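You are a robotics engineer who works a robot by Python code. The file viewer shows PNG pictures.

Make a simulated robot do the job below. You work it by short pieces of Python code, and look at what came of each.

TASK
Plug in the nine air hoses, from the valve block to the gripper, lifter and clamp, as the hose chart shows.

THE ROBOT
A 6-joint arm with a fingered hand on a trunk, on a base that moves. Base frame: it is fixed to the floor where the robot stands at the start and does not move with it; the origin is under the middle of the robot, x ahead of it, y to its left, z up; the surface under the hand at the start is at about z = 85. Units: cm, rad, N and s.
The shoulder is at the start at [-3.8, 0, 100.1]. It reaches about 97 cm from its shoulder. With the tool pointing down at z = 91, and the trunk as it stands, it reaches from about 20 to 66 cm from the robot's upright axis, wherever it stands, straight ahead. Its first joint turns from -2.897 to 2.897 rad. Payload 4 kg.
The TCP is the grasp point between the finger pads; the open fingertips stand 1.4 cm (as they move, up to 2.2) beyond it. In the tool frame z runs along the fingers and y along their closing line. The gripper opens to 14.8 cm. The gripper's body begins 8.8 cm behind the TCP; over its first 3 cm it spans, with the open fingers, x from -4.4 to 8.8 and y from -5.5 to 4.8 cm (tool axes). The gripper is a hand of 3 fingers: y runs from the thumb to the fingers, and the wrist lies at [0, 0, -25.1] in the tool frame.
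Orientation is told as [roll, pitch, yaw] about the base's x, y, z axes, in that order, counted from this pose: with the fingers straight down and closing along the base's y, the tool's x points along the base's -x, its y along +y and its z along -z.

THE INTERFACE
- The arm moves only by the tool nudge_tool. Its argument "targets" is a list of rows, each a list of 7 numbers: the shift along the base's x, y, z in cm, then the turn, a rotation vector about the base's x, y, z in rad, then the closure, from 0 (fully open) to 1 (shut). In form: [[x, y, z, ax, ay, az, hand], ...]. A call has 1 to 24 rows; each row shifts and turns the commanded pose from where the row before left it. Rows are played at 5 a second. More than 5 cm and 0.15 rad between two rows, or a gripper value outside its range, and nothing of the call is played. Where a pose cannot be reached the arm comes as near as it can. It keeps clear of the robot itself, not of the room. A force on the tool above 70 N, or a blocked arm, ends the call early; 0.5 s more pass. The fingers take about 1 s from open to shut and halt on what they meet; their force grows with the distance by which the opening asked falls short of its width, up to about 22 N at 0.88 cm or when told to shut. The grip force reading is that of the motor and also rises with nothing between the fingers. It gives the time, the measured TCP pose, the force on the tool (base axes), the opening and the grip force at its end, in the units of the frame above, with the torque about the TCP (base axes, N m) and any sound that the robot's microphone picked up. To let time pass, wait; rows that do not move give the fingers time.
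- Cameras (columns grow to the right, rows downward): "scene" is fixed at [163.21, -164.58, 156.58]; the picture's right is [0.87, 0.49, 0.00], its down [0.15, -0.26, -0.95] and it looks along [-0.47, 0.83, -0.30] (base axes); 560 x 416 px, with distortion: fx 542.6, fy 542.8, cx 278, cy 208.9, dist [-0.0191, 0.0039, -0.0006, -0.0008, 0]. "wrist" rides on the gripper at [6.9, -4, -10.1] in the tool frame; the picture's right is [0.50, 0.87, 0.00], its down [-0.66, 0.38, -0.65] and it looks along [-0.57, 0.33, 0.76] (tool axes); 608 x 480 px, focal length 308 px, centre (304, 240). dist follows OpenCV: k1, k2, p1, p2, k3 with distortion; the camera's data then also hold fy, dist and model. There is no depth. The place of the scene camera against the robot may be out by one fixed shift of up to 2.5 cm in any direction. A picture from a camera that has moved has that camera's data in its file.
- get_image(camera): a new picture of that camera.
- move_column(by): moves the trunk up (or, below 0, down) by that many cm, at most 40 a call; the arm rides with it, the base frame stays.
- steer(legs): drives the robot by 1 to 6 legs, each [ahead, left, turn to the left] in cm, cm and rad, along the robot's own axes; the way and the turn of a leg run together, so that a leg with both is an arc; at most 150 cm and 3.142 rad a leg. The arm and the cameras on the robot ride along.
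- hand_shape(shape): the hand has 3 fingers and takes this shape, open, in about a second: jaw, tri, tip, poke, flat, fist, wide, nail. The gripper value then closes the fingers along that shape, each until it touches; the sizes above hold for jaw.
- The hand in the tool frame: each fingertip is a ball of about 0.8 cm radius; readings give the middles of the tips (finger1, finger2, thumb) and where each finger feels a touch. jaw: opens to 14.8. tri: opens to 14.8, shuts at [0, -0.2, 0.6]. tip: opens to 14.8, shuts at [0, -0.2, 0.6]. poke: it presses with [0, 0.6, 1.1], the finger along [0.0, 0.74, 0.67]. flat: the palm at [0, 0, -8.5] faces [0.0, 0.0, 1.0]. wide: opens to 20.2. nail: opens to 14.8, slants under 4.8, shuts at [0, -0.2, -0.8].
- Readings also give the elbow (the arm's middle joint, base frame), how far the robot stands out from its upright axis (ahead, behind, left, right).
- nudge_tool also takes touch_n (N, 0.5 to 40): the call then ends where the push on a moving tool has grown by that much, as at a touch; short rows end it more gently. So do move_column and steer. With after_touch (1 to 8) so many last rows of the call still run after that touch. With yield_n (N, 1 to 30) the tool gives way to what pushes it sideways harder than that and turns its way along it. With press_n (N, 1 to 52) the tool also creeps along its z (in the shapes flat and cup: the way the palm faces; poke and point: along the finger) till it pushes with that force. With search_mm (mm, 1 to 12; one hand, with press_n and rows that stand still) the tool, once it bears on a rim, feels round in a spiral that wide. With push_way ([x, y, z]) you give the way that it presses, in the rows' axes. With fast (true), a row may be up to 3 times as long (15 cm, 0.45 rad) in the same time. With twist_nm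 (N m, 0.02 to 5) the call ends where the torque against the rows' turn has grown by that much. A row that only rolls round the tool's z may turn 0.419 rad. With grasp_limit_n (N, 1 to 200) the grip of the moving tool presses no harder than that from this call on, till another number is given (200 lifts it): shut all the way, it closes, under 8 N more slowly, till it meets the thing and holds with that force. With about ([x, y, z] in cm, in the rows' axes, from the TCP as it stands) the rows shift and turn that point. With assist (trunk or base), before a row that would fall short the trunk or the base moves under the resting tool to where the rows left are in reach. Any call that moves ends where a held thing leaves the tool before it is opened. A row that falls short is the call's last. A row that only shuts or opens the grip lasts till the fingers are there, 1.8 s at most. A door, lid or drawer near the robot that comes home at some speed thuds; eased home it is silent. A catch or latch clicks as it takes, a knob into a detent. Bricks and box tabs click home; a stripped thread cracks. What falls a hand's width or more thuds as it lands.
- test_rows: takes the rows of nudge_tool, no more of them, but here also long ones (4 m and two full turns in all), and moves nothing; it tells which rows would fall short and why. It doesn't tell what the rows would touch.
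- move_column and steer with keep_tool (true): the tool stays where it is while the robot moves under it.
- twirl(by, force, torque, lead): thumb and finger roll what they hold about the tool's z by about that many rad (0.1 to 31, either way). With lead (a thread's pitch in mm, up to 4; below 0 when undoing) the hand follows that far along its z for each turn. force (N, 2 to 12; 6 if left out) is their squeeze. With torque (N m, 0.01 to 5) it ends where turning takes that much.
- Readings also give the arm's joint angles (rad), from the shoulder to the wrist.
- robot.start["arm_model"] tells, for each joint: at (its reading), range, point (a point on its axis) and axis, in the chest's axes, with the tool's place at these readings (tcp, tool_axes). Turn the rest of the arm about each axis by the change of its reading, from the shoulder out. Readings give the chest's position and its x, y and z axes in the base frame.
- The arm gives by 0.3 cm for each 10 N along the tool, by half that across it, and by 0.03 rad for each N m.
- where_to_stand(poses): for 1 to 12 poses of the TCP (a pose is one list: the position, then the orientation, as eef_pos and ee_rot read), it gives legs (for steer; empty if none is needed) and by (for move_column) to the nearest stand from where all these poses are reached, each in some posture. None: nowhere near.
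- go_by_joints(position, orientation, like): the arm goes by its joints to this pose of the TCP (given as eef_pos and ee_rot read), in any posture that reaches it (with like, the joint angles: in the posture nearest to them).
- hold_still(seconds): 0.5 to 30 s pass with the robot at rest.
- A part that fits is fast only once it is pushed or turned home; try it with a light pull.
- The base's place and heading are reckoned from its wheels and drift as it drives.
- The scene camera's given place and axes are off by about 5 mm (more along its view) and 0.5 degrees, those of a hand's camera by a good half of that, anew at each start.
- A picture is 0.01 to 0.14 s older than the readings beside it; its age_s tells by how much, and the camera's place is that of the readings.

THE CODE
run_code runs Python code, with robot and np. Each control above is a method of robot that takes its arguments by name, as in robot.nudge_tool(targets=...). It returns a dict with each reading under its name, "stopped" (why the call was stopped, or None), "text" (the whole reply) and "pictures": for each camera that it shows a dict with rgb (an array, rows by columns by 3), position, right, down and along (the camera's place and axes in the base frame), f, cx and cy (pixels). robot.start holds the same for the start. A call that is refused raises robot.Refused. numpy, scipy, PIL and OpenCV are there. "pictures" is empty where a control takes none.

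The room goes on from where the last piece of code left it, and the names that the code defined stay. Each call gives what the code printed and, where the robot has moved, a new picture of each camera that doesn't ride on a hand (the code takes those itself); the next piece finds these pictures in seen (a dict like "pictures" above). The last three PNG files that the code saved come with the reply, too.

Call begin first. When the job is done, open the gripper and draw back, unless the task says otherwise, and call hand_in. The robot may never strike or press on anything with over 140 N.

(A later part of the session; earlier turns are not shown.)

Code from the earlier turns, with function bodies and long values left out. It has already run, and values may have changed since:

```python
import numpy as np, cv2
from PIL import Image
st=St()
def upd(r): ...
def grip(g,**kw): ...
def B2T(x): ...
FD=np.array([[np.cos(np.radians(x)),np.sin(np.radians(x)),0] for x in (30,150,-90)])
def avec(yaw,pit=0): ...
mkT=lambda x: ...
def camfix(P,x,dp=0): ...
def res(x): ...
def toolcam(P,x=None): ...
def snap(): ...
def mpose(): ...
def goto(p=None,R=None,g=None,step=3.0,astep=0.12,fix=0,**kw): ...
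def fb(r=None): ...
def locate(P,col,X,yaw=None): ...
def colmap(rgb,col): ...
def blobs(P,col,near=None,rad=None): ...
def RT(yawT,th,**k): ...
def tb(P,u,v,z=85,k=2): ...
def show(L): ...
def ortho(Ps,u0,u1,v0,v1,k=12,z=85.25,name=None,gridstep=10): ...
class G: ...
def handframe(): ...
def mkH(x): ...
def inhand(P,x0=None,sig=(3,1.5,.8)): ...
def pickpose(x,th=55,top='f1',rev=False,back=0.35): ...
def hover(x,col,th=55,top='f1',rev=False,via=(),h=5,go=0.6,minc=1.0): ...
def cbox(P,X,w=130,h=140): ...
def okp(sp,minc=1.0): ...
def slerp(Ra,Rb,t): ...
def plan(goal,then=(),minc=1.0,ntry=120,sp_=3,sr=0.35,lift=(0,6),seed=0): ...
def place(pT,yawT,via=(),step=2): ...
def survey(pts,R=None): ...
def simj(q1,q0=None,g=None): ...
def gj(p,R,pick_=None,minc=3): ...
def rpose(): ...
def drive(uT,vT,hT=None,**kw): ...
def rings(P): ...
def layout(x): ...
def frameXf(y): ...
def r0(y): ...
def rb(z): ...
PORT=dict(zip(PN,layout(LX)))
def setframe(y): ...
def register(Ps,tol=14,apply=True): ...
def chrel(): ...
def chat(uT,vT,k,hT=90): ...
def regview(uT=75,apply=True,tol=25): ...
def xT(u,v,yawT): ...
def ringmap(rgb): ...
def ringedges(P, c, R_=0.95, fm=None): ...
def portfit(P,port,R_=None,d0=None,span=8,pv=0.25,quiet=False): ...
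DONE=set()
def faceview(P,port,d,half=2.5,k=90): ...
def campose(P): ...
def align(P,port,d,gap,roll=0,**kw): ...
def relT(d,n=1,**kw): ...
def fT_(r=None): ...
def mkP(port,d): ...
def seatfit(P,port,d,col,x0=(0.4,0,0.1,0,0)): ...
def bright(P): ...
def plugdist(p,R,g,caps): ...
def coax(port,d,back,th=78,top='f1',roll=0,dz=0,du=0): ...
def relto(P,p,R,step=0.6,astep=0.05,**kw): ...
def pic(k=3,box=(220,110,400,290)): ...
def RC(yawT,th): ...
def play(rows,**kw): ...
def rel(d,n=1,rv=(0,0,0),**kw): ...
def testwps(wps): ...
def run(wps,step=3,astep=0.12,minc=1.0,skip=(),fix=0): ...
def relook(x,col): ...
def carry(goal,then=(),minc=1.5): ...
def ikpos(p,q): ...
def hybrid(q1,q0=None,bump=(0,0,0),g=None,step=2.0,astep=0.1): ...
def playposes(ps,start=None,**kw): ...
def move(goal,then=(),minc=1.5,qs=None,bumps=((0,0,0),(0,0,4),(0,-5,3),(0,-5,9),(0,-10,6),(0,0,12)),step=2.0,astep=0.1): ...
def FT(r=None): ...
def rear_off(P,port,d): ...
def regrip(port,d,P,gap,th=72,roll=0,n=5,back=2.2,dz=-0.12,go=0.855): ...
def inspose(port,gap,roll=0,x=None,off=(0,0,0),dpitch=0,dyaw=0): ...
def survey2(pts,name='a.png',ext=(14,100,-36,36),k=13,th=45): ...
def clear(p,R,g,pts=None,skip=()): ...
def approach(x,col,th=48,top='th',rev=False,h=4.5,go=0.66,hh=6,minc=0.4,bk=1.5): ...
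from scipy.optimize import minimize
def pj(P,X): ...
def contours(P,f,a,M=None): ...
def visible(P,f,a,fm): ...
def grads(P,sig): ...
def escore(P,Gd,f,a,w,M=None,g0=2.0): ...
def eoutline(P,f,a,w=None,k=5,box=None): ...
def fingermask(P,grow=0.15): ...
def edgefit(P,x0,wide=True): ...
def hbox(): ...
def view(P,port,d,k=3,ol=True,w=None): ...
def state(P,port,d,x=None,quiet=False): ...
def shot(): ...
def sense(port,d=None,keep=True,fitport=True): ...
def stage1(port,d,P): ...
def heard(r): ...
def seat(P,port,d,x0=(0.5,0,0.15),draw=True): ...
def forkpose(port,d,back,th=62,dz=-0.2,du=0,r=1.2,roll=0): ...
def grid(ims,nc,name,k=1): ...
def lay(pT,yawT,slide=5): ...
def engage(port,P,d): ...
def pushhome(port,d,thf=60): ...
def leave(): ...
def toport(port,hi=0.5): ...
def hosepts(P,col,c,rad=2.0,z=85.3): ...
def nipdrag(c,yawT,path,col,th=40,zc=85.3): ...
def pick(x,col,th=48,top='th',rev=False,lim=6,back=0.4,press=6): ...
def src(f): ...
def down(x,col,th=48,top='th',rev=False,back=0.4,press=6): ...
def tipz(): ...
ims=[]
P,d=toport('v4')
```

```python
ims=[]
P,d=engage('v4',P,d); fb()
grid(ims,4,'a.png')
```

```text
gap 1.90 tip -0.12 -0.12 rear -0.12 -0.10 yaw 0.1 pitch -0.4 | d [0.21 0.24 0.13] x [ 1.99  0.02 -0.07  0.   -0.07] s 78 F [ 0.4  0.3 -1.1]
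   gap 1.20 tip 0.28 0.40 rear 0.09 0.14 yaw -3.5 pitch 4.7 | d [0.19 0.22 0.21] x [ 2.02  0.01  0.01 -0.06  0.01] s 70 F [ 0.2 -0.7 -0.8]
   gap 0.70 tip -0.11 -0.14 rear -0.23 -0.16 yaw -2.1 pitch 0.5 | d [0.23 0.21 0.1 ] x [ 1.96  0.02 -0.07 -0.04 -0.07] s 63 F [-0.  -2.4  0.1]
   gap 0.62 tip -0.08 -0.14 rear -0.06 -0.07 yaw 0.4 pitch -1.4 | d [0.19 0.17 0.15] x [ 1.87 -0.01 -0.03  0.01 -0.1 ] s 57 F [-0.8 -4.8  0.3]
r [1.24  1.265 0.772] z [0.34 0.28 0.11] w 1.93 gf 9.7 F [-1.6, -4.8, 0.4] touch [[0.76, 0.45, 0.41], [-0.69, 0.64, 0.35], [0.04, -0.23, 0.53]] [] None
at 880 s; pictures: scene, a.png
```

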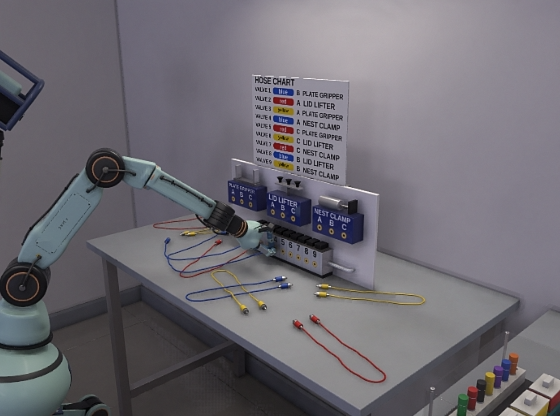

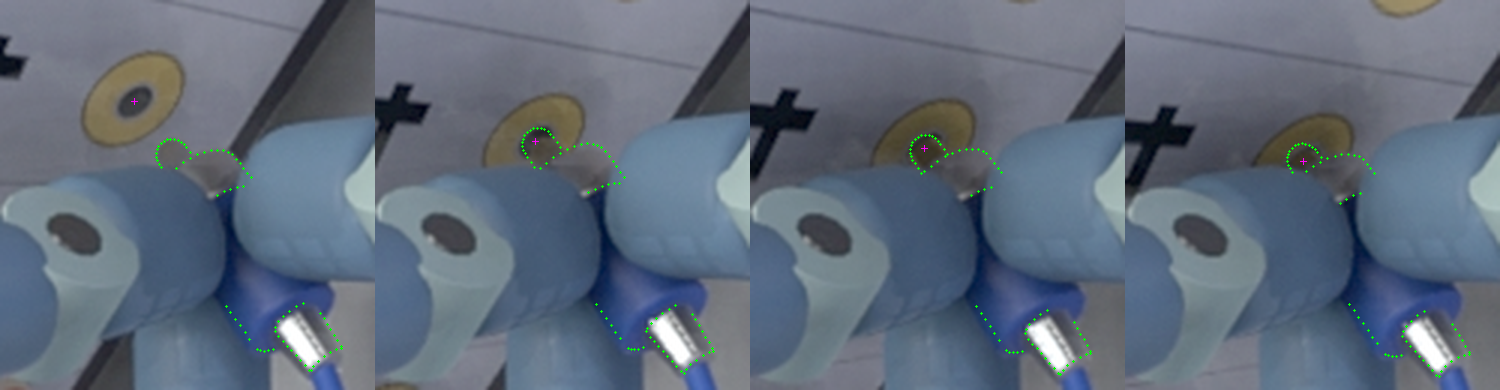

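```python
ims=[]
st.g=1.0; relT([0.05,-0.05,0.1],1,grasp_limit_n=22); rel([0,0,0],2); fb(); P,d=sense('v4',d)
for i in range(7):
    r=relT([0,0.2,0],2); print(FT().round(1),heard(r),r['gripper_width'],r['finger_force']); P,d=sense('v4',d)
    if heard(r) or -FT()[1]>20 or G.x[2]<-0.3 or G.x[0]<1.3: break
fb(); grid(ims,4,'a.png')
```

```text
r [1.25  1.222 0.475] z [0.31 0.36 0.04] w 1.9 gf 21.9 F [-2.5, -2.1, 0.3] touch [[0.76, 0.36, 0.36], [-0.69, 0.52, 0.5], [0.04, -0.09, 0.39]] [] None
   gap 0.61 tip -0.11 -0.20 rear 0.02 -0.08 yaw 2.4 pitch -2.1 | d [0.14 0.21 0.08] x [ 1.82  0.01 -0.05  0.04 -0.11] s 49 F [-0.9 -2.6 -0.3]
[-1.6 -5.4 -0.2] [] 1.84 22.0
   gap 0.59 tip -0.16 -0.29 rear 0.00 -0.02 yaw 3.1 pitch -4.8 | d [0.17 0.23 0.11] x [ 1.79  0.03 -0.09  0.05 -0.16] s 46 F [-1.6 -5.4 -0.2]
[-1.5 -8.1  0.1] [] 1.79 22.3
   gap 0.46 tip -0.09 0.22 rear -0.02 0.08 yaw 1.4 pitch 2.5 | d [0.09 0.19 0.12] x [ 1.82  0.02  0.05  0.02 -0.03] s 47 F [-1.5 -8.1  0.1]
[ -0.5 -10.1   0.4] [] 1.81 22.3
   gap 0.40 tip -0.18 0.19 rear -0.03 0.08 yaw 2.6 pitch 2.1 | d [0.2  0.14 0.14] x [ 1.79  0.04  0.03  0.04 -0.03] s 47 F [ -0.5 -10.1   0.4]
[-1.4 -9.6  0.5] [] 1.81 22.1
   gap 0.16 tip -0.18 -0.11 rear 0.02 0.03 yaw 3.5 pitch -2.6 | d [0.17 0.15 0.23] x [ 1.68  0.02 -0.05  0.06 -0.12] s 48 F [-1.4 -9.6  0.5]
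[ -3.1 -11.9  -0.8] ['heard: snap'] 1.81 22.0
   gap 0.03 tip -0.14 -0.48 rear 0.00 -0.09 yaw 2.5 pitch -7.1 | d [0.17 0.18 0.21] x [ 1.63  0.04 -0.25  0.04 -0.19] s 49 F [ -3.1 -11.9  -0.8]
r [1.186 1.323 0.436] z [ 0.32  0.34 -0.01] w 1.81 gf 22.0 F [-6.1, -10.7, -0.8] touch [[0.55, 0.61, 0.61], [-0.68, 0.61, 0.6], [-0.03, 0.13, 0.33]] ['heard: snap'] None
at 886 s; pictures: scene, a.png
```

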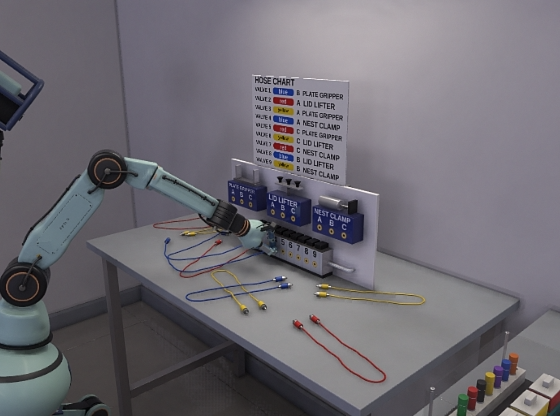

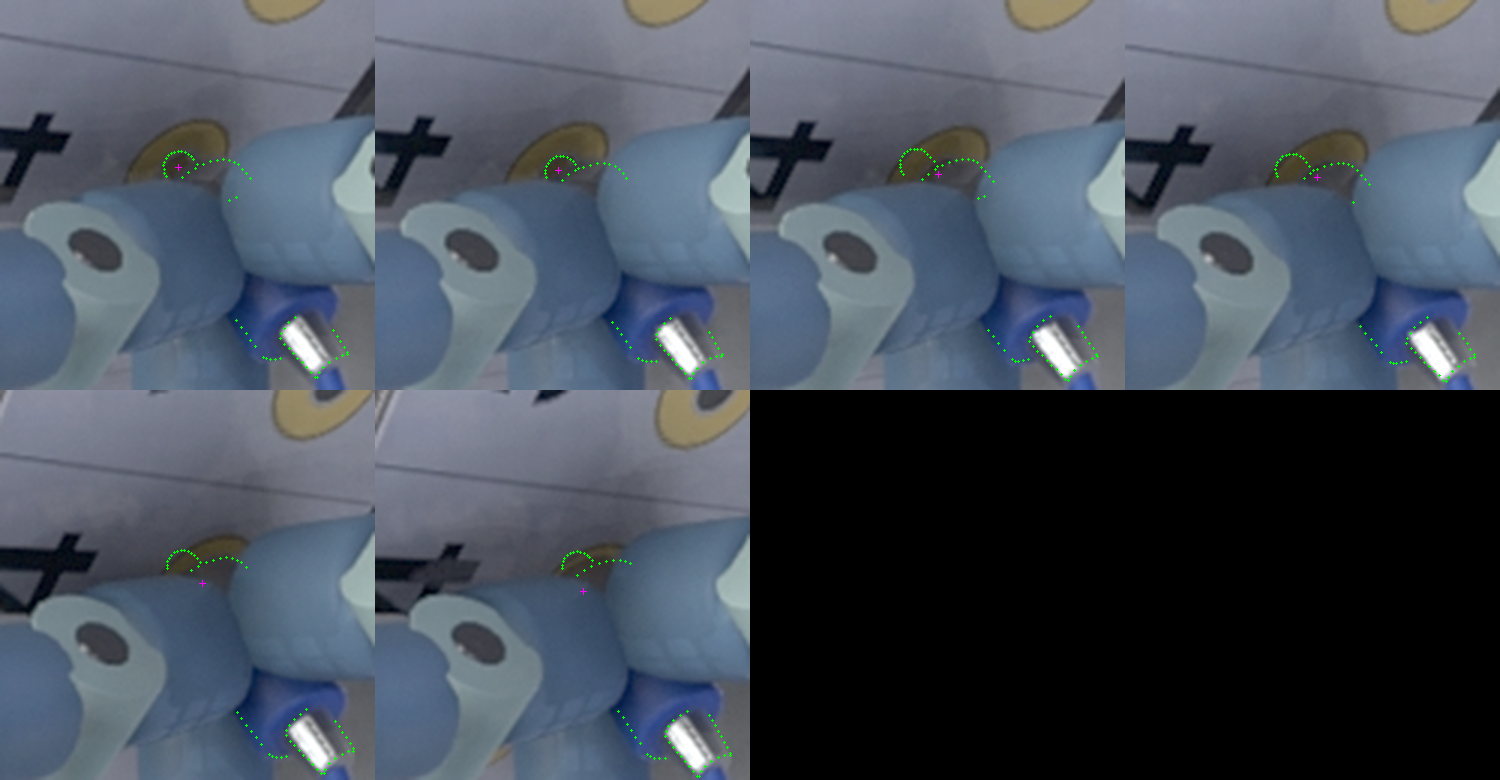

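```python
ims=[]
for i in range(6):
    r=relT([-0.03,-0.15,0],2); rel([0,0,0],2); print(FT().round(1),heard(r))
    if FT()[1]>2.5: break
relT([0,0.12,0],1)
grip(0.82); relT([0,-1.0,0.05],3)
P=snap(); d2=portfit(P,'v4',0.92,d,pv=0.06); d=d if d2 is None else d2; xs,q_=seat(P,'v4',d); pic(3,hbox())
grid(ims,4,'a.png')
```

```text
[-1.6 -6.3 -1. ] []
[-0.3 -4.6  0.2] []
[-0.4 -1.4 -1.1] []
[ 0.6  1.4 -0.8] []
[-0.6  4.1 -0.4] []
   port v4 d [0.065 0.199 0.133] R 0.95 {'v4': 15, 'v5': 36, 'v6': 20} rms 0.016
   seat v4: gap 0.08 yaw 1.6 pitch -0.6 off -0.03 0.03 score 68/59
at 896 s; pictures: scene, a.png
```

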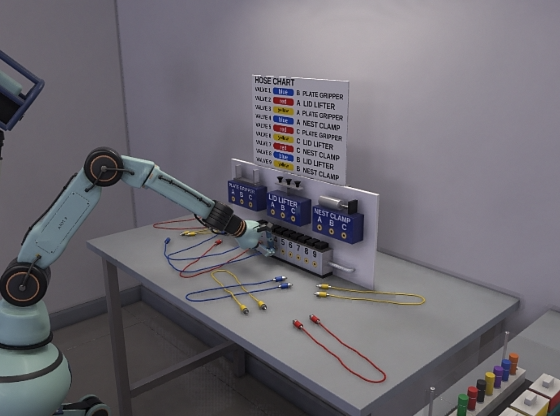

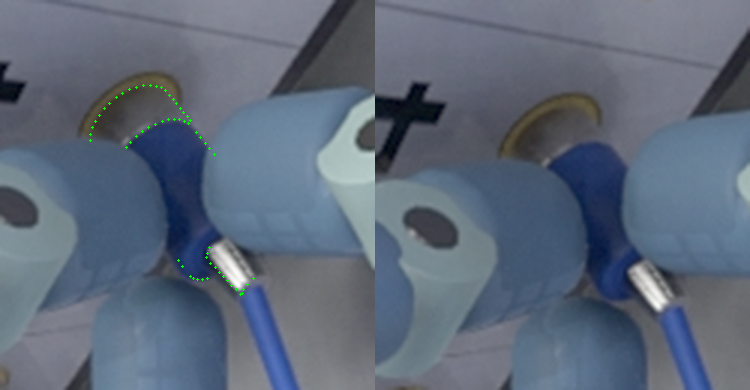

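```python
DONE.add('v4'); leave(); relT([0,-5,6],3)
Ps=survey2([(85,-14,106),(62,-14,106),(42,-8,106),(36,10,106)],ext=(14,125,-36,36),k=12)
```

```text
move [ 0.56 -0.15  1.82  0.26  0.51  1.91] (11.52, 'tip2', 'lift') (0, 0, 0) cost 1.3 up -0.64
move [ 0.07 -0.34  2.    0.04  0.48  2.07] (13.29, 'tip2', 'lift') (0, 0, 0) cost 1.2 up -0.71
move [-0.35 -0.11  1.75 -0.17  0.51  2.21] (10.79, 'tip0', 'grip') (0, 0, 0) cost 1.3 up -0.71
move [-0.34  0.45  0.9  -0.1   0.79  2.13] (7.28, 'j0', 'panel') (0, 0, 0) cost 1.8 up -0.71
b T [ 42.47 -11.14] yawT 135.5 e 0.035
b T [94.29 -3.94] yawT 65.2 e 0.056
b T [98.89 -5.95] yawT 64.7 e 0.063
r T [40.14 15.13] yawT 86.6 e 0.014
r T [56.48  1.49] yawT 107.7 e 0.012
r T [27.92 24.29] yawT 84.4 e 0.017
r T [119.44 -13.94] yawT 167.7 e 0.015
y T [42.76 -0.49] yawT -108.3 e 0.028
y T [103.34 -18.6 ] yawT -16.7 e 0.023
y T [101.8  -23.65] yawT -17.6 e 0.025
y T [107.61   2.47] yawT -143.7 e 0.011
y T [110.69  -1.75] yawT -143.8 e 0.012
at 908 s; pictures: scene, a.png
```

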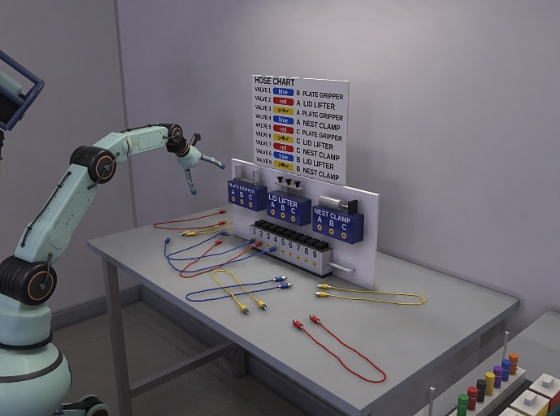

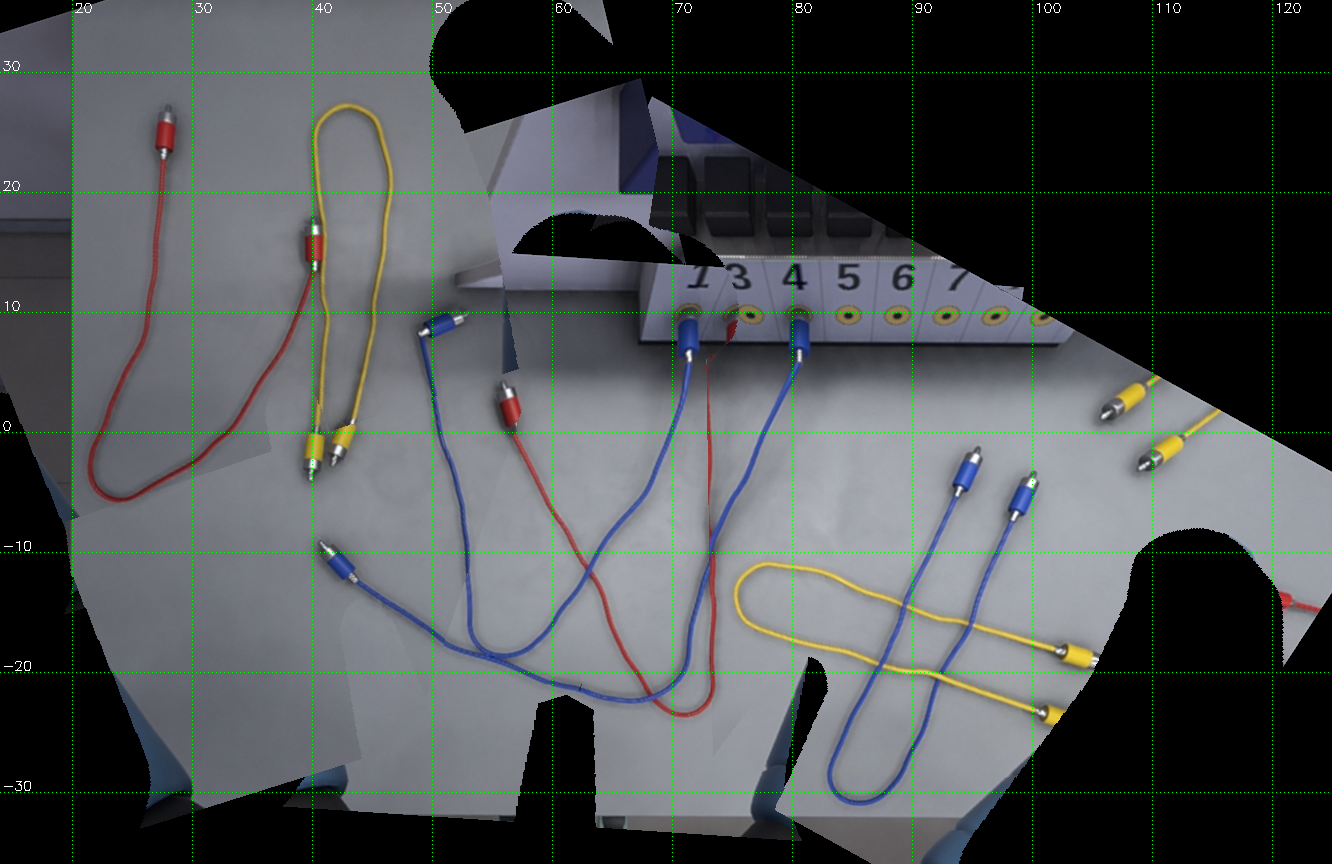

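```python
def fmask2(P):
    P2=dict(P); P2['tips']=P['tips'].copy(); P2['tips'][1]=FD[1]*8+[0,0,.6]; return fingermask(P2,0.08)
def efit(Q,P,mk,cands,pr,simp,n=3):
    fm=fmask2(P); G1,G2=grads(P,1.4),grads(P,0.8); N=len(simp)
    def nm(x,Gd,s,w):
        r=minimize(lambda x:-escore(Q,Gd,*mk(x),w)+pr(x),x,method='Nelder-Mead',options=dict(initial_simplex=x+np.vstack([np.zeros(N),np.eye(N)*np.array(simp)*s]),xatol=3e-3,fatol=.05,maxfev=220)); return r.fun,r.x
    w=visible(Q,*mk(cands[len(cands)//2]),fm)
    c=sorted([(-escore(Q,G1,*mk(x),w)+pr(x),x) for x in cands],key=lambda t:t[0])
    c=sorted([nm(x,G1,1,w) for _,x in c[:n]],key=lambda t:t[0])
    w=visible(Q,*mk(c[0][1]),fm); s,x=nm(c[0][1],G2,.5,w)
    return x,-s,w
def tfit(P,x,rng=.3):
    a=avec(x[2])[:2]; l=np.array([-a[1],a[0]])
    cands=[np.r_[x[:2]+a*i*rng/2+l*j*rng/2,x[2]+k] for i in (-2,-1,0,1,2) for j in (-2,-1,0,1,2) for k in (-.16,-.08,0,.08,.16)]
    return efit(P,P,mkT,cands,lambda x:0,[.06,.06,.03])
def openfit(P,x0,h=-0.25):
    cands=[np.array([x0+i,j,h,k,0]) for i in (-.4,-.2,0,.2,.4) for j in (-.3,-.15,0,.15,.3) for k in (-.1,0,.1)]
    return efit(toolcam(P),P,mkH,cands,lambda x:0.5*(((x[2]-h)/.05)**2+(x[4]/.015)**2),[.06,.06,.04,.03,.01])
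def relook(x,col):
    P=snap(); bl=blobs(P,col,x[:2],2.0)
    x2,e=locate(P,col,bl[0][:2] if bl else x[:2],x[2]); x3,s,w=tfit(P,x2); show([(x2,e),(x3,s/w.sum())])
    ims.append(eoutline(P,*mkT(x3),w,2,cbox(P,mkT(x3)[0]))); return (x3 if s/w.sum()>0.9 else x2),e
def pick(x,col,th=48,rev=False,x0=2.05,lim=6,go=0.82):
    G.th,G.top,G.col,G.rev=th,'th',col,rev; G.x=np.array([x0,0,0,0,0])
    pg,Rg=pickpose(x,th,'th',rev,x0-1.75); G.pg=pg
    grip(go,grasp_limit_n=4)
    run([(pg+[0,0,1.6],Rg)],fix=1,minc=0.2,skip=('table',))
    P=snap(); x2,s,w=tfit(P,x); print('  hover fit',(x2-x).round(2),round(s/w.sum(),2))
    if s/w.sum()>0.9:
        pg,_=pickpose(np.r_[x2[:2],x[2]],th,'th',rev,x0-1.75); c=pg-campose(P)[0]; c[2]=0
        if np.linalg.norm(c)>0.06: rel(c,1)
    r=rel([0,0,-2.1],7,touch_n=1.5); dz=(mpose()[0]-pg); print('  touch at',dz.round(2),r.get('touch'))
    if dz[2]>0.35 or not r['stopped']:
        r=rel([0,0,-0.9],6,touch_n=3); dz=(mpose()[0]-pg); print('  touch at',dz.round(2),r.get('touch'))
    P=snap(); xh,s,w=openfit(P,x0); G.x=xh; print('  open fit',xh.round(2),round(s/w.sum(),2)); ims.append(view(P,None,None,w=w))
    assert dz[2]<0.5,'bad touch'
    assert s/w.sum()>0.7,'plug not seen'
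    o,B=handframe(); Rt=mpose()[1]; c=Rt@B@np.array([xh[0]-x0,xh[1],0]); c[2]=0
    if np.linalg.norm(c)>0.1 or abs(xh[3])>0.1:
        rel([0,0,0.3],1); rel(c,2,[0,0,xh[3] if abs(xh[3])>0.1 else 0]); rel([0,0,-0.3],2)
    close(x0,lim)
def close(x0=2.05,lim=6):
    for i in range(5):
        rel([0,0,0],2)
        if FT()[2]>5: break
        rel([0,0,-0.15 if FT()[2]>2 else -0.25],1)
    r=grip(0.885,grasp_limit_n=4)
    if r['finger_force']<1: r=grip(0.915)
    print('  closed',r['gripper_width'],r['finger_force'],FT().round(1),(mpose()[0]-G.pg).round(2))
    rel([0,0,-0.15],2); rel([0,0,0],1)
    r=grip(0.92,grasp_limit_n=lim)
    r=rel([0,0,1.2],4); fb(); G.x=np.array([x0,0,0.08,0,0]); shot()
    assert r['gripper_width']>1.6 and r['finger_force']>2,'no hold'
ims=[]
x,e=approach(xT(94.29,-3.94,65.2),'b'); pick(x,'b')
grid(ims,4,'a.png')
```

```text
move [0.64 0.12 1.84 0.99 0.29 2.14] (3.44, 'j0', 'grip') (0, -5, 3) cost 4.4 up -0.67
T [94.29 -4.01] yawT 65.9 e 0.02
T [94.31 -4.  ] yawT 65.8 e 1.516
  hover fit [-0.06  0.01  0.  ] 1.59
  touch at [-0.08 -0.06  0.13] [[1.93, 1.56, 1.11], [-1.67, 1.45, 1.41], None]
  open fit [ 2.11 -0.07 -0.25 -0.01 -0.  ] 1.48
  closed 2.09 4.1 [ 0.  -0.4  2.7] [-0.17 -0.07 -0.2 ]
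r [1.43  1.402 1.18 ] z [0.38 0.59 0.26] w 1.83 gf 6.1 F [-0.5, 0.6, 0.0] touch [[0.67, 0.62, 0.56], [-0.69, 0.61, 0.47], None] [] None
   inhand [ 2.39  -0.022  0.097 -0.013 -0.008] 121
at 930 s; pictures: scene, a.png
```

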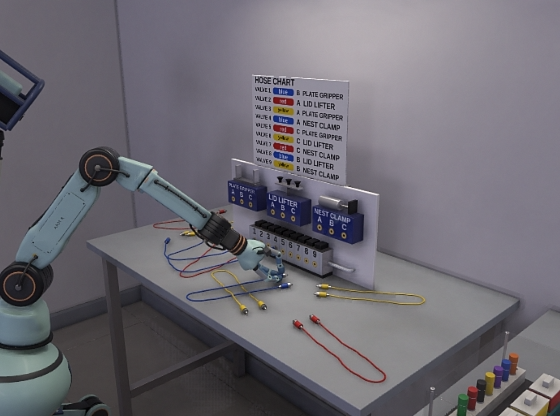

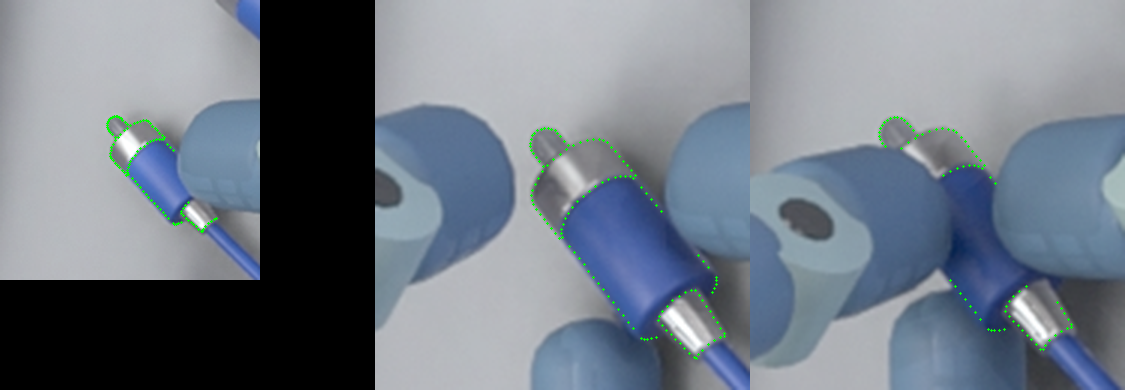

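```python
def regrasp(x0=1.85,lim=6):
    r=rel([0,0,-1.6],6,touch_n=1.5); st.g=0.82; rel([0,0,0],2,grasp_limit_n=4)
    P=snap(); xh,s,w=openfit(P,G.x[0],h=-0.15); G.x=xh; print('  open fit',xh.round(2),round(s/w.sum(),2)); ims.append(view(P,None,None,w=w))
    o,B=handframe(); Rt=mpose()[1]; c=Rt@B@np.array([xh[0]-x0,xh[1],0]); c[2]=0
    rel([0,0,0.3],1); rel(c,2,[0,0,xh[3] if abs(xh[3])>0.1 else 0]); rel([0,0,-0.3],2)
    close(2.05,lim)
pick.__defaults__=(48,False,1.85,6,0.82)
ims=[]; regrasp(); grid(ims,4,'a.png')
```

```text
open fit [ 2.48  0.15 -0.08 -0.02  0.03] 1.34
  closed 1.54 4.6 [ 0.1 -0.3  1.8] [ 0.08  0.62 -0.22]
r [1.395 1.351 1.171] z [0.49 0.54 0.36] w 1.55 gf 6.2 F [-0.3, -0.1, 1.1] touch [[0.81, 0.54, 0.49], [-0.67, 0.51, 0.58], [0.05, -0.62, 0.84]] [] None
   inhand [ 2.085 -0.019  0.066  0.005  0.006] 103
Traceback (most recent call last):
  File "code125", line 8, in <module>
    ims=[]; regrasp(); grid(ims,4,'a.png')
            ~~~~~~~^^
  File "code125", line 6, in regrasp
    close(2.05,lim)
    ~~~~~^^^^^^^^^^
  File "code124", line 53, in close
    assert r['gripper_width']>1.6 and r['finger_force']>2,'no hold'
           ^^^^^^^^^^^^^^^^^^^^^^^^^^^^^^^^^^^^^^^^^^^^^^
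AssertionError: no hold
at 941 s; pictures: scene
```

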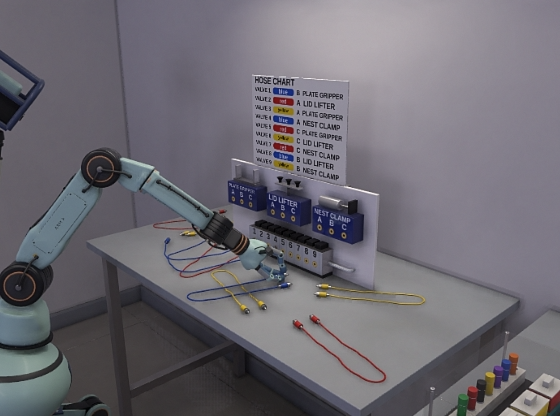

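```python
def close(x0=2.05,lim=6):
    for i in range(5):
        rel([0,0,0],2)
        if FT()[2]>5: break
        rel([0,0,-0.15 if FT()[2]>2 else -0.25],1)
    r=grip(0.885,grasp_limit_n=4)
    if r['finger_force']<1: r=grip(0.915)
    print('  closed',r['gripper_width'],r['finger_force'],FT().round(1),(mpose()[0]-G.pg).round(2))
    rel([0,0,-0.15],2); rel([0,0,0],1)
    r=grip(0.93,grasp_limit_n=lim)
    r=rel([0,0,1.2],4); fb(); G.x=np.array([2.05,0,0.08,0,0]); shot()
    assert r['finger_force']>2 and G.x[2]>-0.2 and G.s>70,'no hold'
def tipfit(P,x0,sig=(.05,.025,.05,.02,.025)):
    x0=np.array(x0,float); cands=[x0+[0,0,i,0,j] for i in (-.05,0,.05) for j in (-.03,0,.03)]
    return efit(toolcam(P),P,mkH,cands,lambda x:np.sum(((x-x0)/sig)**2),[.04,.02,.04,.015,.02],n=2)
def toport(port,hi=0.5,gap0=6):
    move(inspose(port,gap0,off=(0,0,hi)),[inspose(port,0.0)],minc=1.0,astep=0.08); fb(); shot()
    run([inspose(port,2.7,off=(0.15,0.2,0.15))],step=1,minc=0.2)
    P=snap(); G.x,G.s,w=tipfit(P,G.x,(.1,.03,.1,.03,.05)); d=portfit(P,port,0.92,np.array([.15,.2,.15]),pv=0.15); state(P,port,d); ims.append(view(P,port,d,w=w))
    return P,d
def sense2(port,d,fit=True,keep=True):
    P=snap(); w=None
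    if fit: G.x,G.s,w=tipfit(P,G.x)
    else: w=visible(toolcam(P),*mkH(G.x),fmask2(P))
    d2=portfit(P,port,0.92,d,pv=0.06,quiet=True)
    if d2 is not None and np.linalg.norm(d2-d)<0.3: d=d2
    fT,aT=state(P,port,d)
    if keep: ims.append(view(P,port,d,w=w))
    return P,d,fT,aT
def engage(port,P,d):
    align(P,port,d,2.0); P,d,fT,aT=sense2(port,d)
    for off in ((0,0),(0,-.22),(0,.22),(.22,0),(-.22,0)):
        align(P,port,d,1.35); P,d,fT,aT=sense2(port,d,False)
        tip=fT+aT*0.75; c=-np.array([tip[0]-off[0],0,tip[2]-off[1]])
        if np.linalg.norm(c)>0.05: relT(c,1)
        r=relT([0,-fT[1]-0.45,0],8,touch_n=2.5); rel([0,0,0],2); P,d,fT,aT=sense2(port,d,False)
        if -fT[1]<0.72: return P,d
        if -fT[1]<0.88:
            r=relT([0,0.3,0],3,touch_n=2.5); rel([0,0,0],2); P,d,fT,aT=sense2(port,d,False)
            if -fT[1]<0.62: return P,d
        print('   not in; again'); relT([0,-0.9,0],3); P,d,fT,aT=sense2(port,d,True,False)
    raise AssertionError('no engagement')
def home(port,d):
    st.g=1.0; rel([0,0,0],2,grasp_limit_n=22); log=[]; snapd=False; p0=B2T(mpose()[0])
    for i in range(9):
        f=FT(); c=np.clip(f*0.025,-.08,.08)*(np.abs(f)>1.5); c[1]=0.22
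        r=relT(c,2); log.append(FT().round(0).astype(int).tolist())
        if heard(r): log.append(heard(r)); snapd='snap' in r['text']
        if snapd or -FT()[1]>22 or r['stopped'] or r['finger_force']<5: break
    print('   push',log,(B2T(mpose()[0])-p0).round(2),r['stopped']); pic(3,hbox())
    assert snapd,'no snap'
    grip(1.0,grasp_limit_n=14); log=[]
    relT([0,min(0,FT()[1]*0.035),0],2)
    for i in range(6):
        r=relT([0,-0.15,0],1); rel([0,0,0],2); log.append(round(float(FT()[1]),1))
        if heard(r): log.append(heard(r))
        if FT()[1]>2.5: break
    print('   pull',log); relT([0,0.15,0],1)
    grip(0.83); relT([0,-1.0,0.3],3)
    P=snap(); d2=portfit(P,port,0.92,d,pv=0.06,quiet=True); d=d if d2 is None else d2; xs,q_=seat(P,port,d)
    if log[-1]>2.0: DONE.add(port)
    return d
ims=[]
rel([0,0,3],3); P,d=toport('v8'); P,d=engage('v8',P,d); fb()
grid(ims,4,'a.png')
```

```text
move [0.73 0.48 1.41 1.15 0.69 1.69] (3.73, 'tip0', 'table') (0, 0, 0) cost 1.5 up -0.67
r [1.419 1.379 1.07 ] z [0.54 0.46 0.36] w 1.5 gf 5.8 F [0.1, 0.5, 0.3] touch [[0.72, 0.52, 0.45], [-0.73, 0.43, 0.6], [-0.04, -0.62, 0.75]] [] None
   inhand [ 2.107  0.003 -0.024 -0.014  0.048] 79
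   port v8 d [0.112 0.097 0.09 ] R 0.95 {'v8': 36, 'v9': 36} rms 0.006
   gap 2.57 tip 0.14 -0.20 rear 0.13 -0.06 yaw -0.2 pitch -2.5 | d [0.11 0.1  0.09] x [ 2.1   0.   -0.03 -0.02  0.  ] s 79 F [-0.6 -0.3  0.1]
   gap 2.01 tip -0.08 -0.05 rear -0.07 -0.03 yaw 0.3 pitch -0.3 | d [0.08 0.06 0.18] x [ 2.1  -0.   -0.03 -0.02  0.  ] s 85 F [ 1.1  0.4 -0.8]
   gap 1.38 tip 0.06 0.05 rear 0.06 0.04 yaw -0.0 pitch 0.2 | d [0.1  0.09 0.26] x [ 2.1  -0.   -0.03 -0.02  0.  ] s 85 F [ 0.4  0.8 -0.1]
   gap 0.66 tip -0.04 0.03 rear -0.05 0.02 yaw -0.1 pitch 0.2 | d [0.07 0.1  0.14] x [ 2.1  -0.   -0.03 -0.02  0.  ] s 85 F [-0.3 -0.8 -0.2]
r [1.445 1.341 1.   ] z [0.5  0.48 0.29] w 1.62 gf 5.5 F [-1.0, -0.1, -0.6] touch [[0.72, 0.48, 0.55], [-0.68, 0.57, 0.63], None] [] None
at 953 s; pictures: scene, a.png
```

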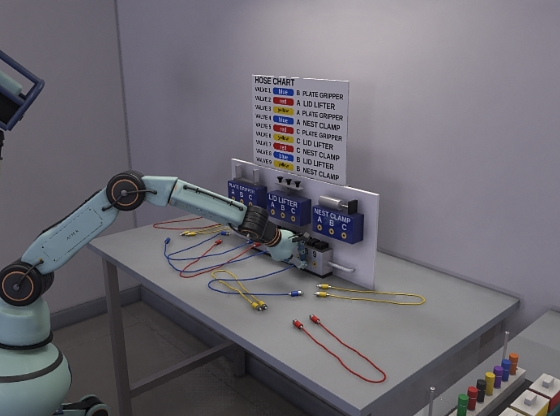

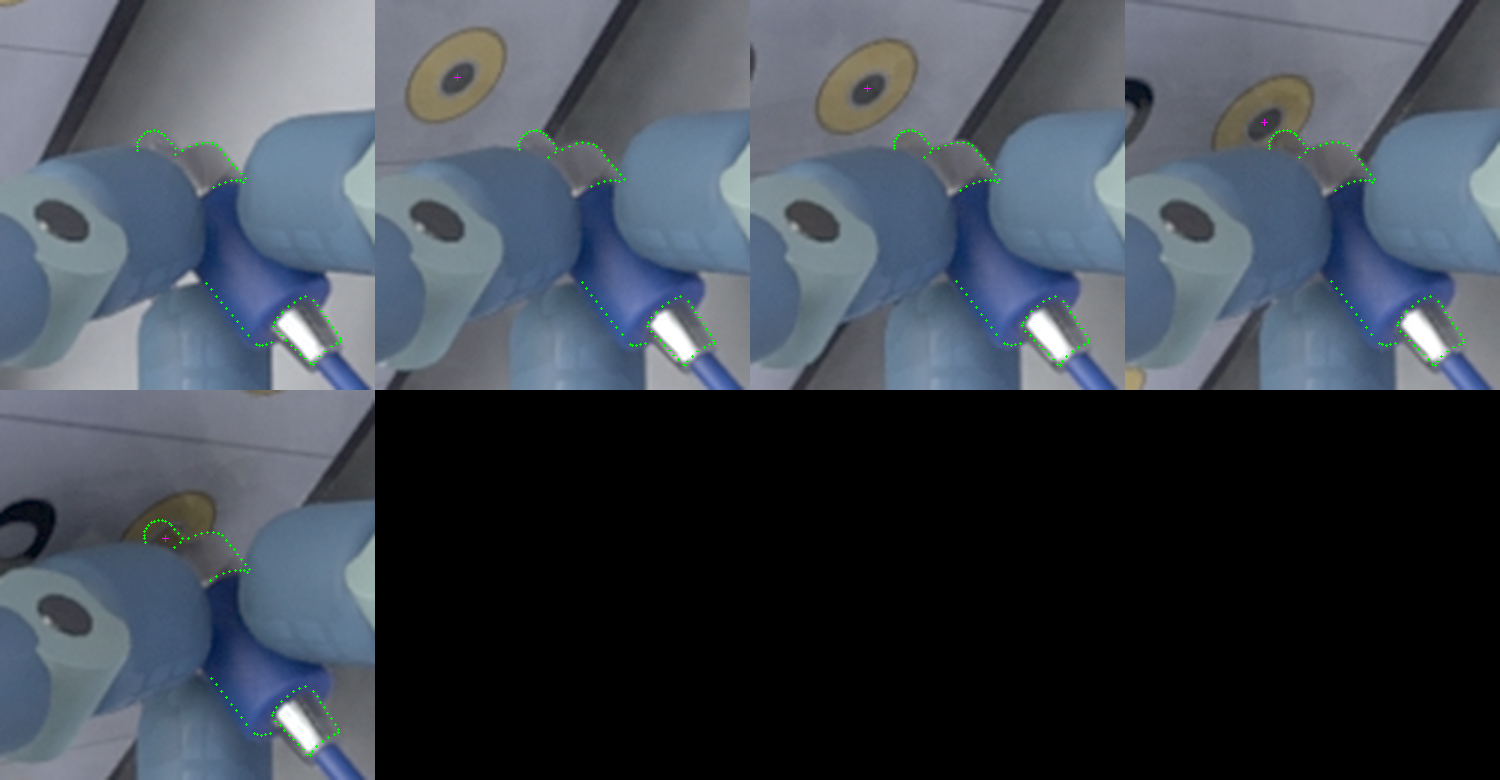

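```python
ims=[]
d=home('v8',d); print(DONE)
grid(ims,4,'a.png')
```

```text
push [[-1, -3, 0], [0, -6, -1], [-1, -7, -1], [0, -6, 0], [1, 1, 1]] [0.09 1.01 0.39] stopped in row 2: the held thing left the tool; the commanded pose is now the measured one
Traceback (most recent call last):
  File "code127", line 2, in <module>
    d=home('v8',d); print(DONE)
  File "code126", line 51, in home
    assert snapd,'no snap'
           ^^^^^
AssertionError: no snap
at 958 s; pictures: scene
```

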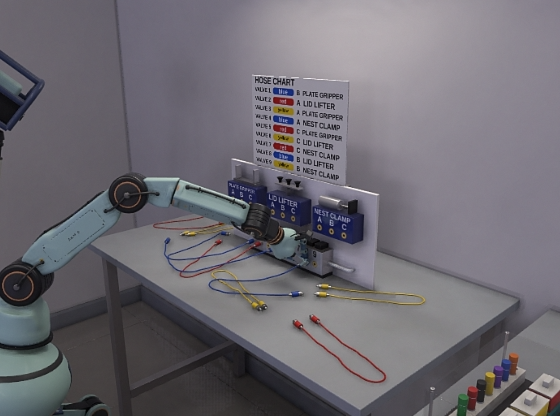

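```python
fb(); P=pic(3,(200,110,400,300)); grid(ims,4,'a.png'); Image.fromarray(bright(P)['rgb']).resize((1216,960)).save('b.png')
```

```text
r [1.041 1.218 0.661] z [0.61 0.5  0.56] w 0.18 gf 8.0 F [1.4, 0.7, 0.9] touch [[0.46, 0.55, 0.94], [-0.66, 0.62, 1.02], None] [] stopped in row 2: the held thing left the tool; the commanded pose is now the measured one
at 958 s; pictures: a.png, b.png
```

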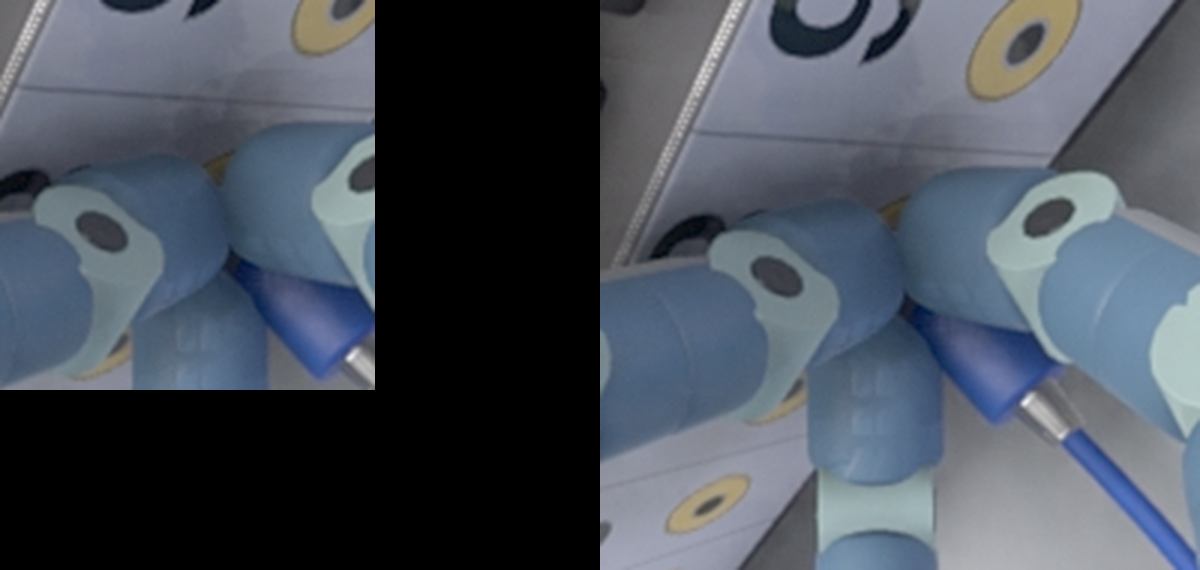

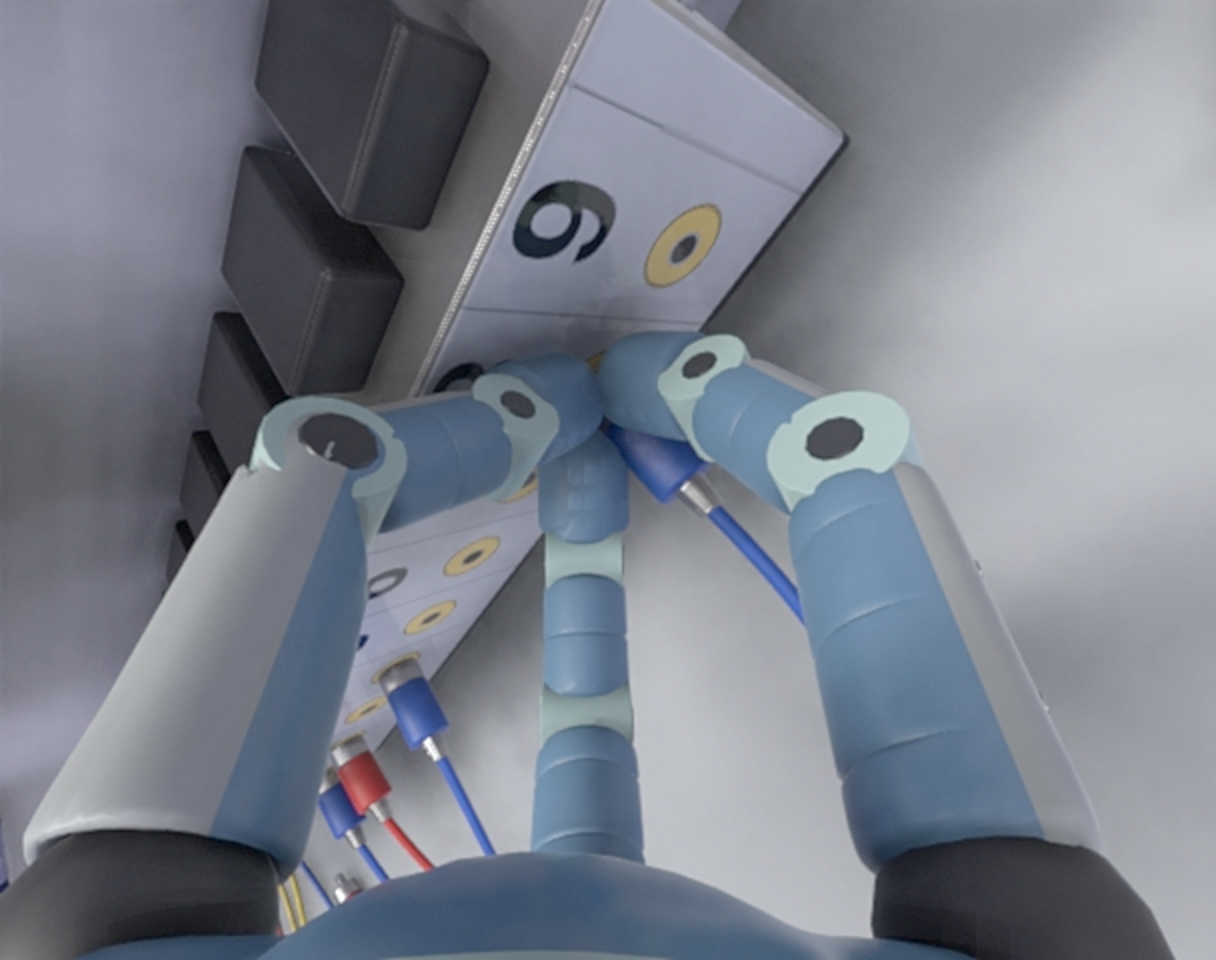

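```python
ims=[]
st.g=0.82; rel([0,0,0],2,grasp_limit_n=6); relT([0,-1.3,0.05],3)
P=snap(); d2=portfit(P,'v8',0.92,d,pv=0.06); d=d if d2 is None else d2; xs,q_=seat(P,'v8',d); pic(3,(200,110,400,300))
grid(ims,4,'a.png')
```

```text
port v8 d [0.102 0.027 0.102] R 0.95 {'v6': 36, 'v7': 35, 'v8': 16, 'v9': 36} rms 0.021
   seat v8: gap 0.48 yaw -0.0 pitch 9.3 off -0.04 -0.00 score 125/108
at 961 s; pictures: scene, a.png
```

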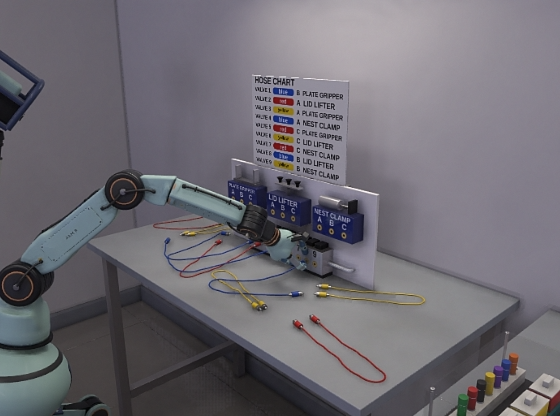

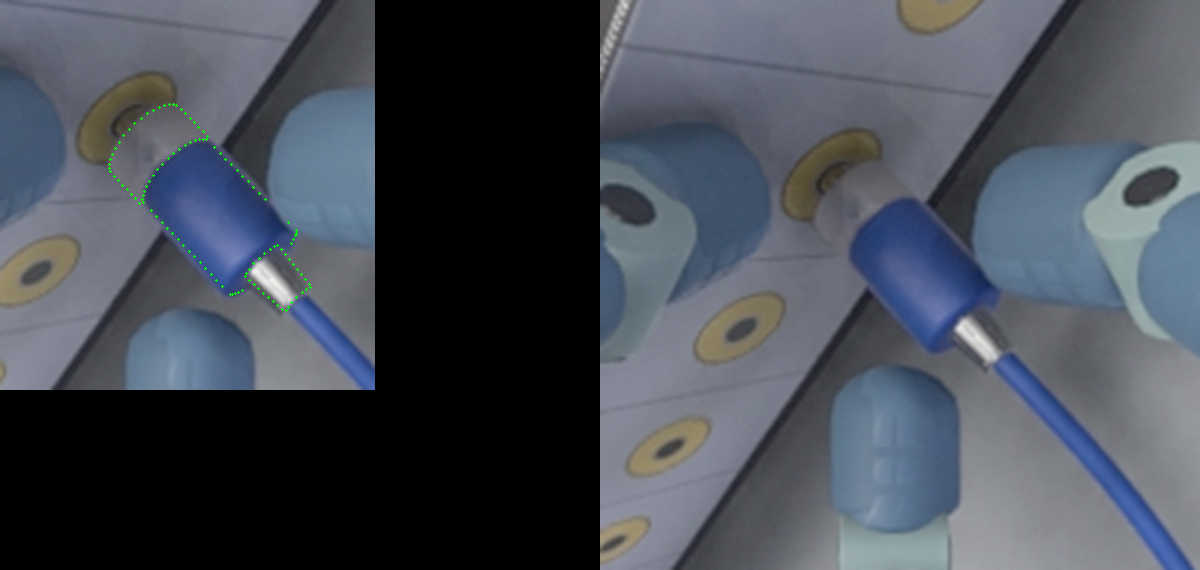

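```python
def deepgrip(port,d,P,xs,h=0.33,x0=2.0,go=0.80):
    tgt=np.array([x0,0,h,0,0])
    def goal(d,xs):
        f,a=mkP(port,d)(xs); fT=B2T(f)-PORT[port]
        return inspose(port,0,x=tgt,off=fT,dpitch=xs[2],dyaw=np.clip(xs[1],-.12,.12))
    st.g=go; p,R=goal(d,xs); relto(P,p+[0,0,0.15],R,step=0.4,astep=0.05)
    P=snap(); d2=portfit(P,port,0.92,d,pv=0.06,quiet=True); d=d if d2 is None else d2
    xs2,q_=seat(P,port,d); assert q_>0.8 and 0.15<xs2[0]<0.9,'plug not seen in the port'
    p,R=goal(d,(xs+xs2)/2); rel(p-campose(P)[0],2)
    r=grip(0.93,grasp_limit_n=4); fb(); G.x=tgt.copy(); pic(3,hbox())
    return d,(xs+xs2)/2
ims=[]
d,xs=deepgrip('v8',d,P,xs); P=shot(); print(FT())
grid(ims,4,'a.png')
```

```text
seat v8: gap 0.49 yaw 0.1 pitch 8.3 off -0.02 0.01 score 135/110
r [1.449 1.552 1.5  ] z [0.45 0.45 0.67] w 1.49 gf 4.2 F [-0.6, 1.2, 1.8] touch [[0.69, 0.58, 0.47], [-0.67, 0.6, 0.35], [0.03, -0.97, 1.07]] [] None
   inhand [ 1.673 -0.014  0.483 -0.004 -0.064] 88
[ 0.104 -1.577  1.42 ]
at 964 s; pictures: scene, a.png
```

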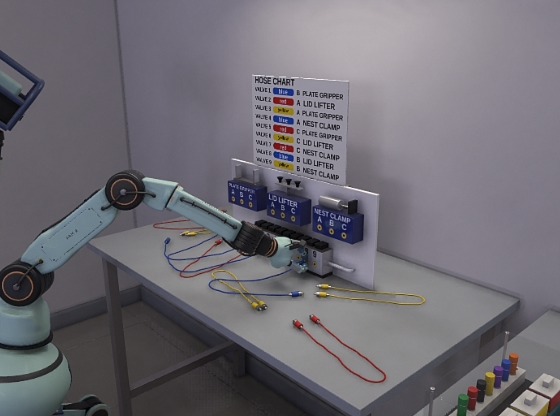

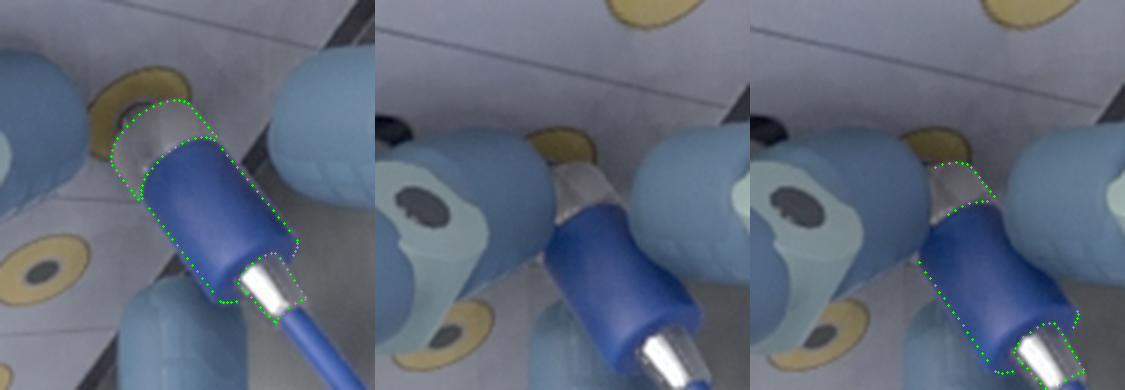

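```python
ims=[]
P,d,fT,aT=sense2('v8',d); xs,q_=seat(P,'v8',d)
pt,Rt=campose(P); print([ (B2T(pt+Rt@t)-PORT['v8']-d).round(2) for t in P['tips']])
grid(ims,4,'a.png')
```

```text
gap 0.50 tip -0.02 -0.01 rear -0.04 -0.34 yaw -0.3 pitch 6.0 | d [0.11 0.05 0.11] x [ 1.67 -0.02  0.49 -0.01 -0.06] s 88 F [ 0.1 -1.6  1.4]
   seat v8: gap 0.60 yaw 1.5 pitch 3.7 off 0.00 0.01 score 93/76
[array([ 1.24, -2.12, -0.61]), array([-1.38, -2.19, -0.73]), array([-0.07, -0.77,  1.09])]
at 964 s; pictures: a.png
```

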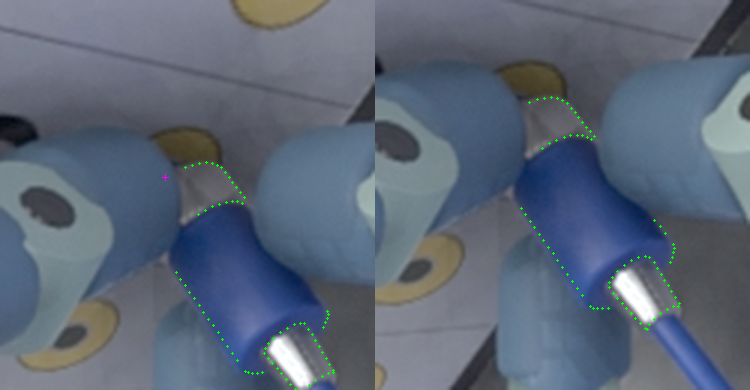

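```python
ims=[]
st.g=0.81; rel([0,0,0],2); relT([0,-0.62,0.0],2); rel([0,0,0],1)
P=snap(); d2=portfit(P,'v8',0.92,d,pv=0.06,quiet=True); d=d if d2 is None else d2; xs,q_=seat(P,'v8',d)
def inhand_of(P,f,a):
    pt,Rt=campose(P); o,B=handframe(); f=B.T@(Rt.T@(f-pt)-o); a=B.T@(Rt.T@a); t=f[0]/a[0]; c=f-a*t
    return np.array([t,c[1],c[2],np.arctan2(a[1],a[0]),np.arcsin(a[2])])
print(inhand_of(P,*mkP('v8',d)(xs)).round(2))
grid(ims,4,'a.png')
```

```text
seat v8: gap 0.65 yaw 2.0 pitch 3.1 off 0.00 0.01 score 123/96
[ 2.27 -0.1   0.79  0.04 -0.11]
at 966 s; pictures: scene, a.png
```

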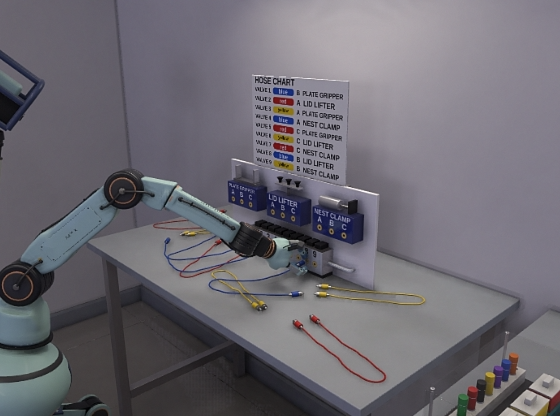

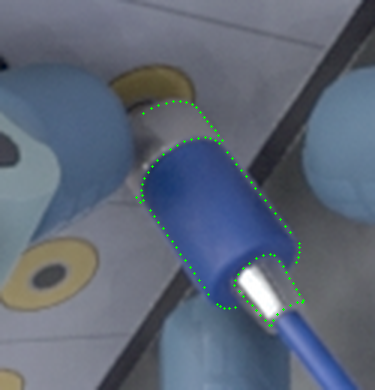

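```python
ims=[]
f,a=mkP('v8',d)(xs); tgt=np.array([2.3,0,0.36,0,0])
p,R=inspose('v8',0,x=tgt,off=B2T(f)-PORT['v8'],dpitch=xs[2]); relto(P,p,R,step=0.3,astep=0.04); rel([0,0,0],1)
P=snap(); d2=portfit(P,'v8',0.92,d,pv=0.06,quiet=True); d=d if d2 is None else d2; xs,q_=seat(P,'v8',d); xh=inhand_of(P,*mkP('v8',d)(xs)); print(xh.round(2))
if q_>0.9 and abs(xh[2]-0.36)<0.2 and abs(xh[0]-2.3)<0.25:
    r=grip(0.93,grasp_limit_n=4); fb(); G.x=tgt.copy(); shot(); P,d,fT,aT=sense2('v8',d)
grid(ims,4,'a.png')
```

```text
seat v8: gap 0.48 yaw -0.3 pitch 7.5 off -0.04 -0.01 score 110/98
[ 2.51  0.06  0.06 -0.01  0.07]
at 968 s; pictures: scene, a.png
```

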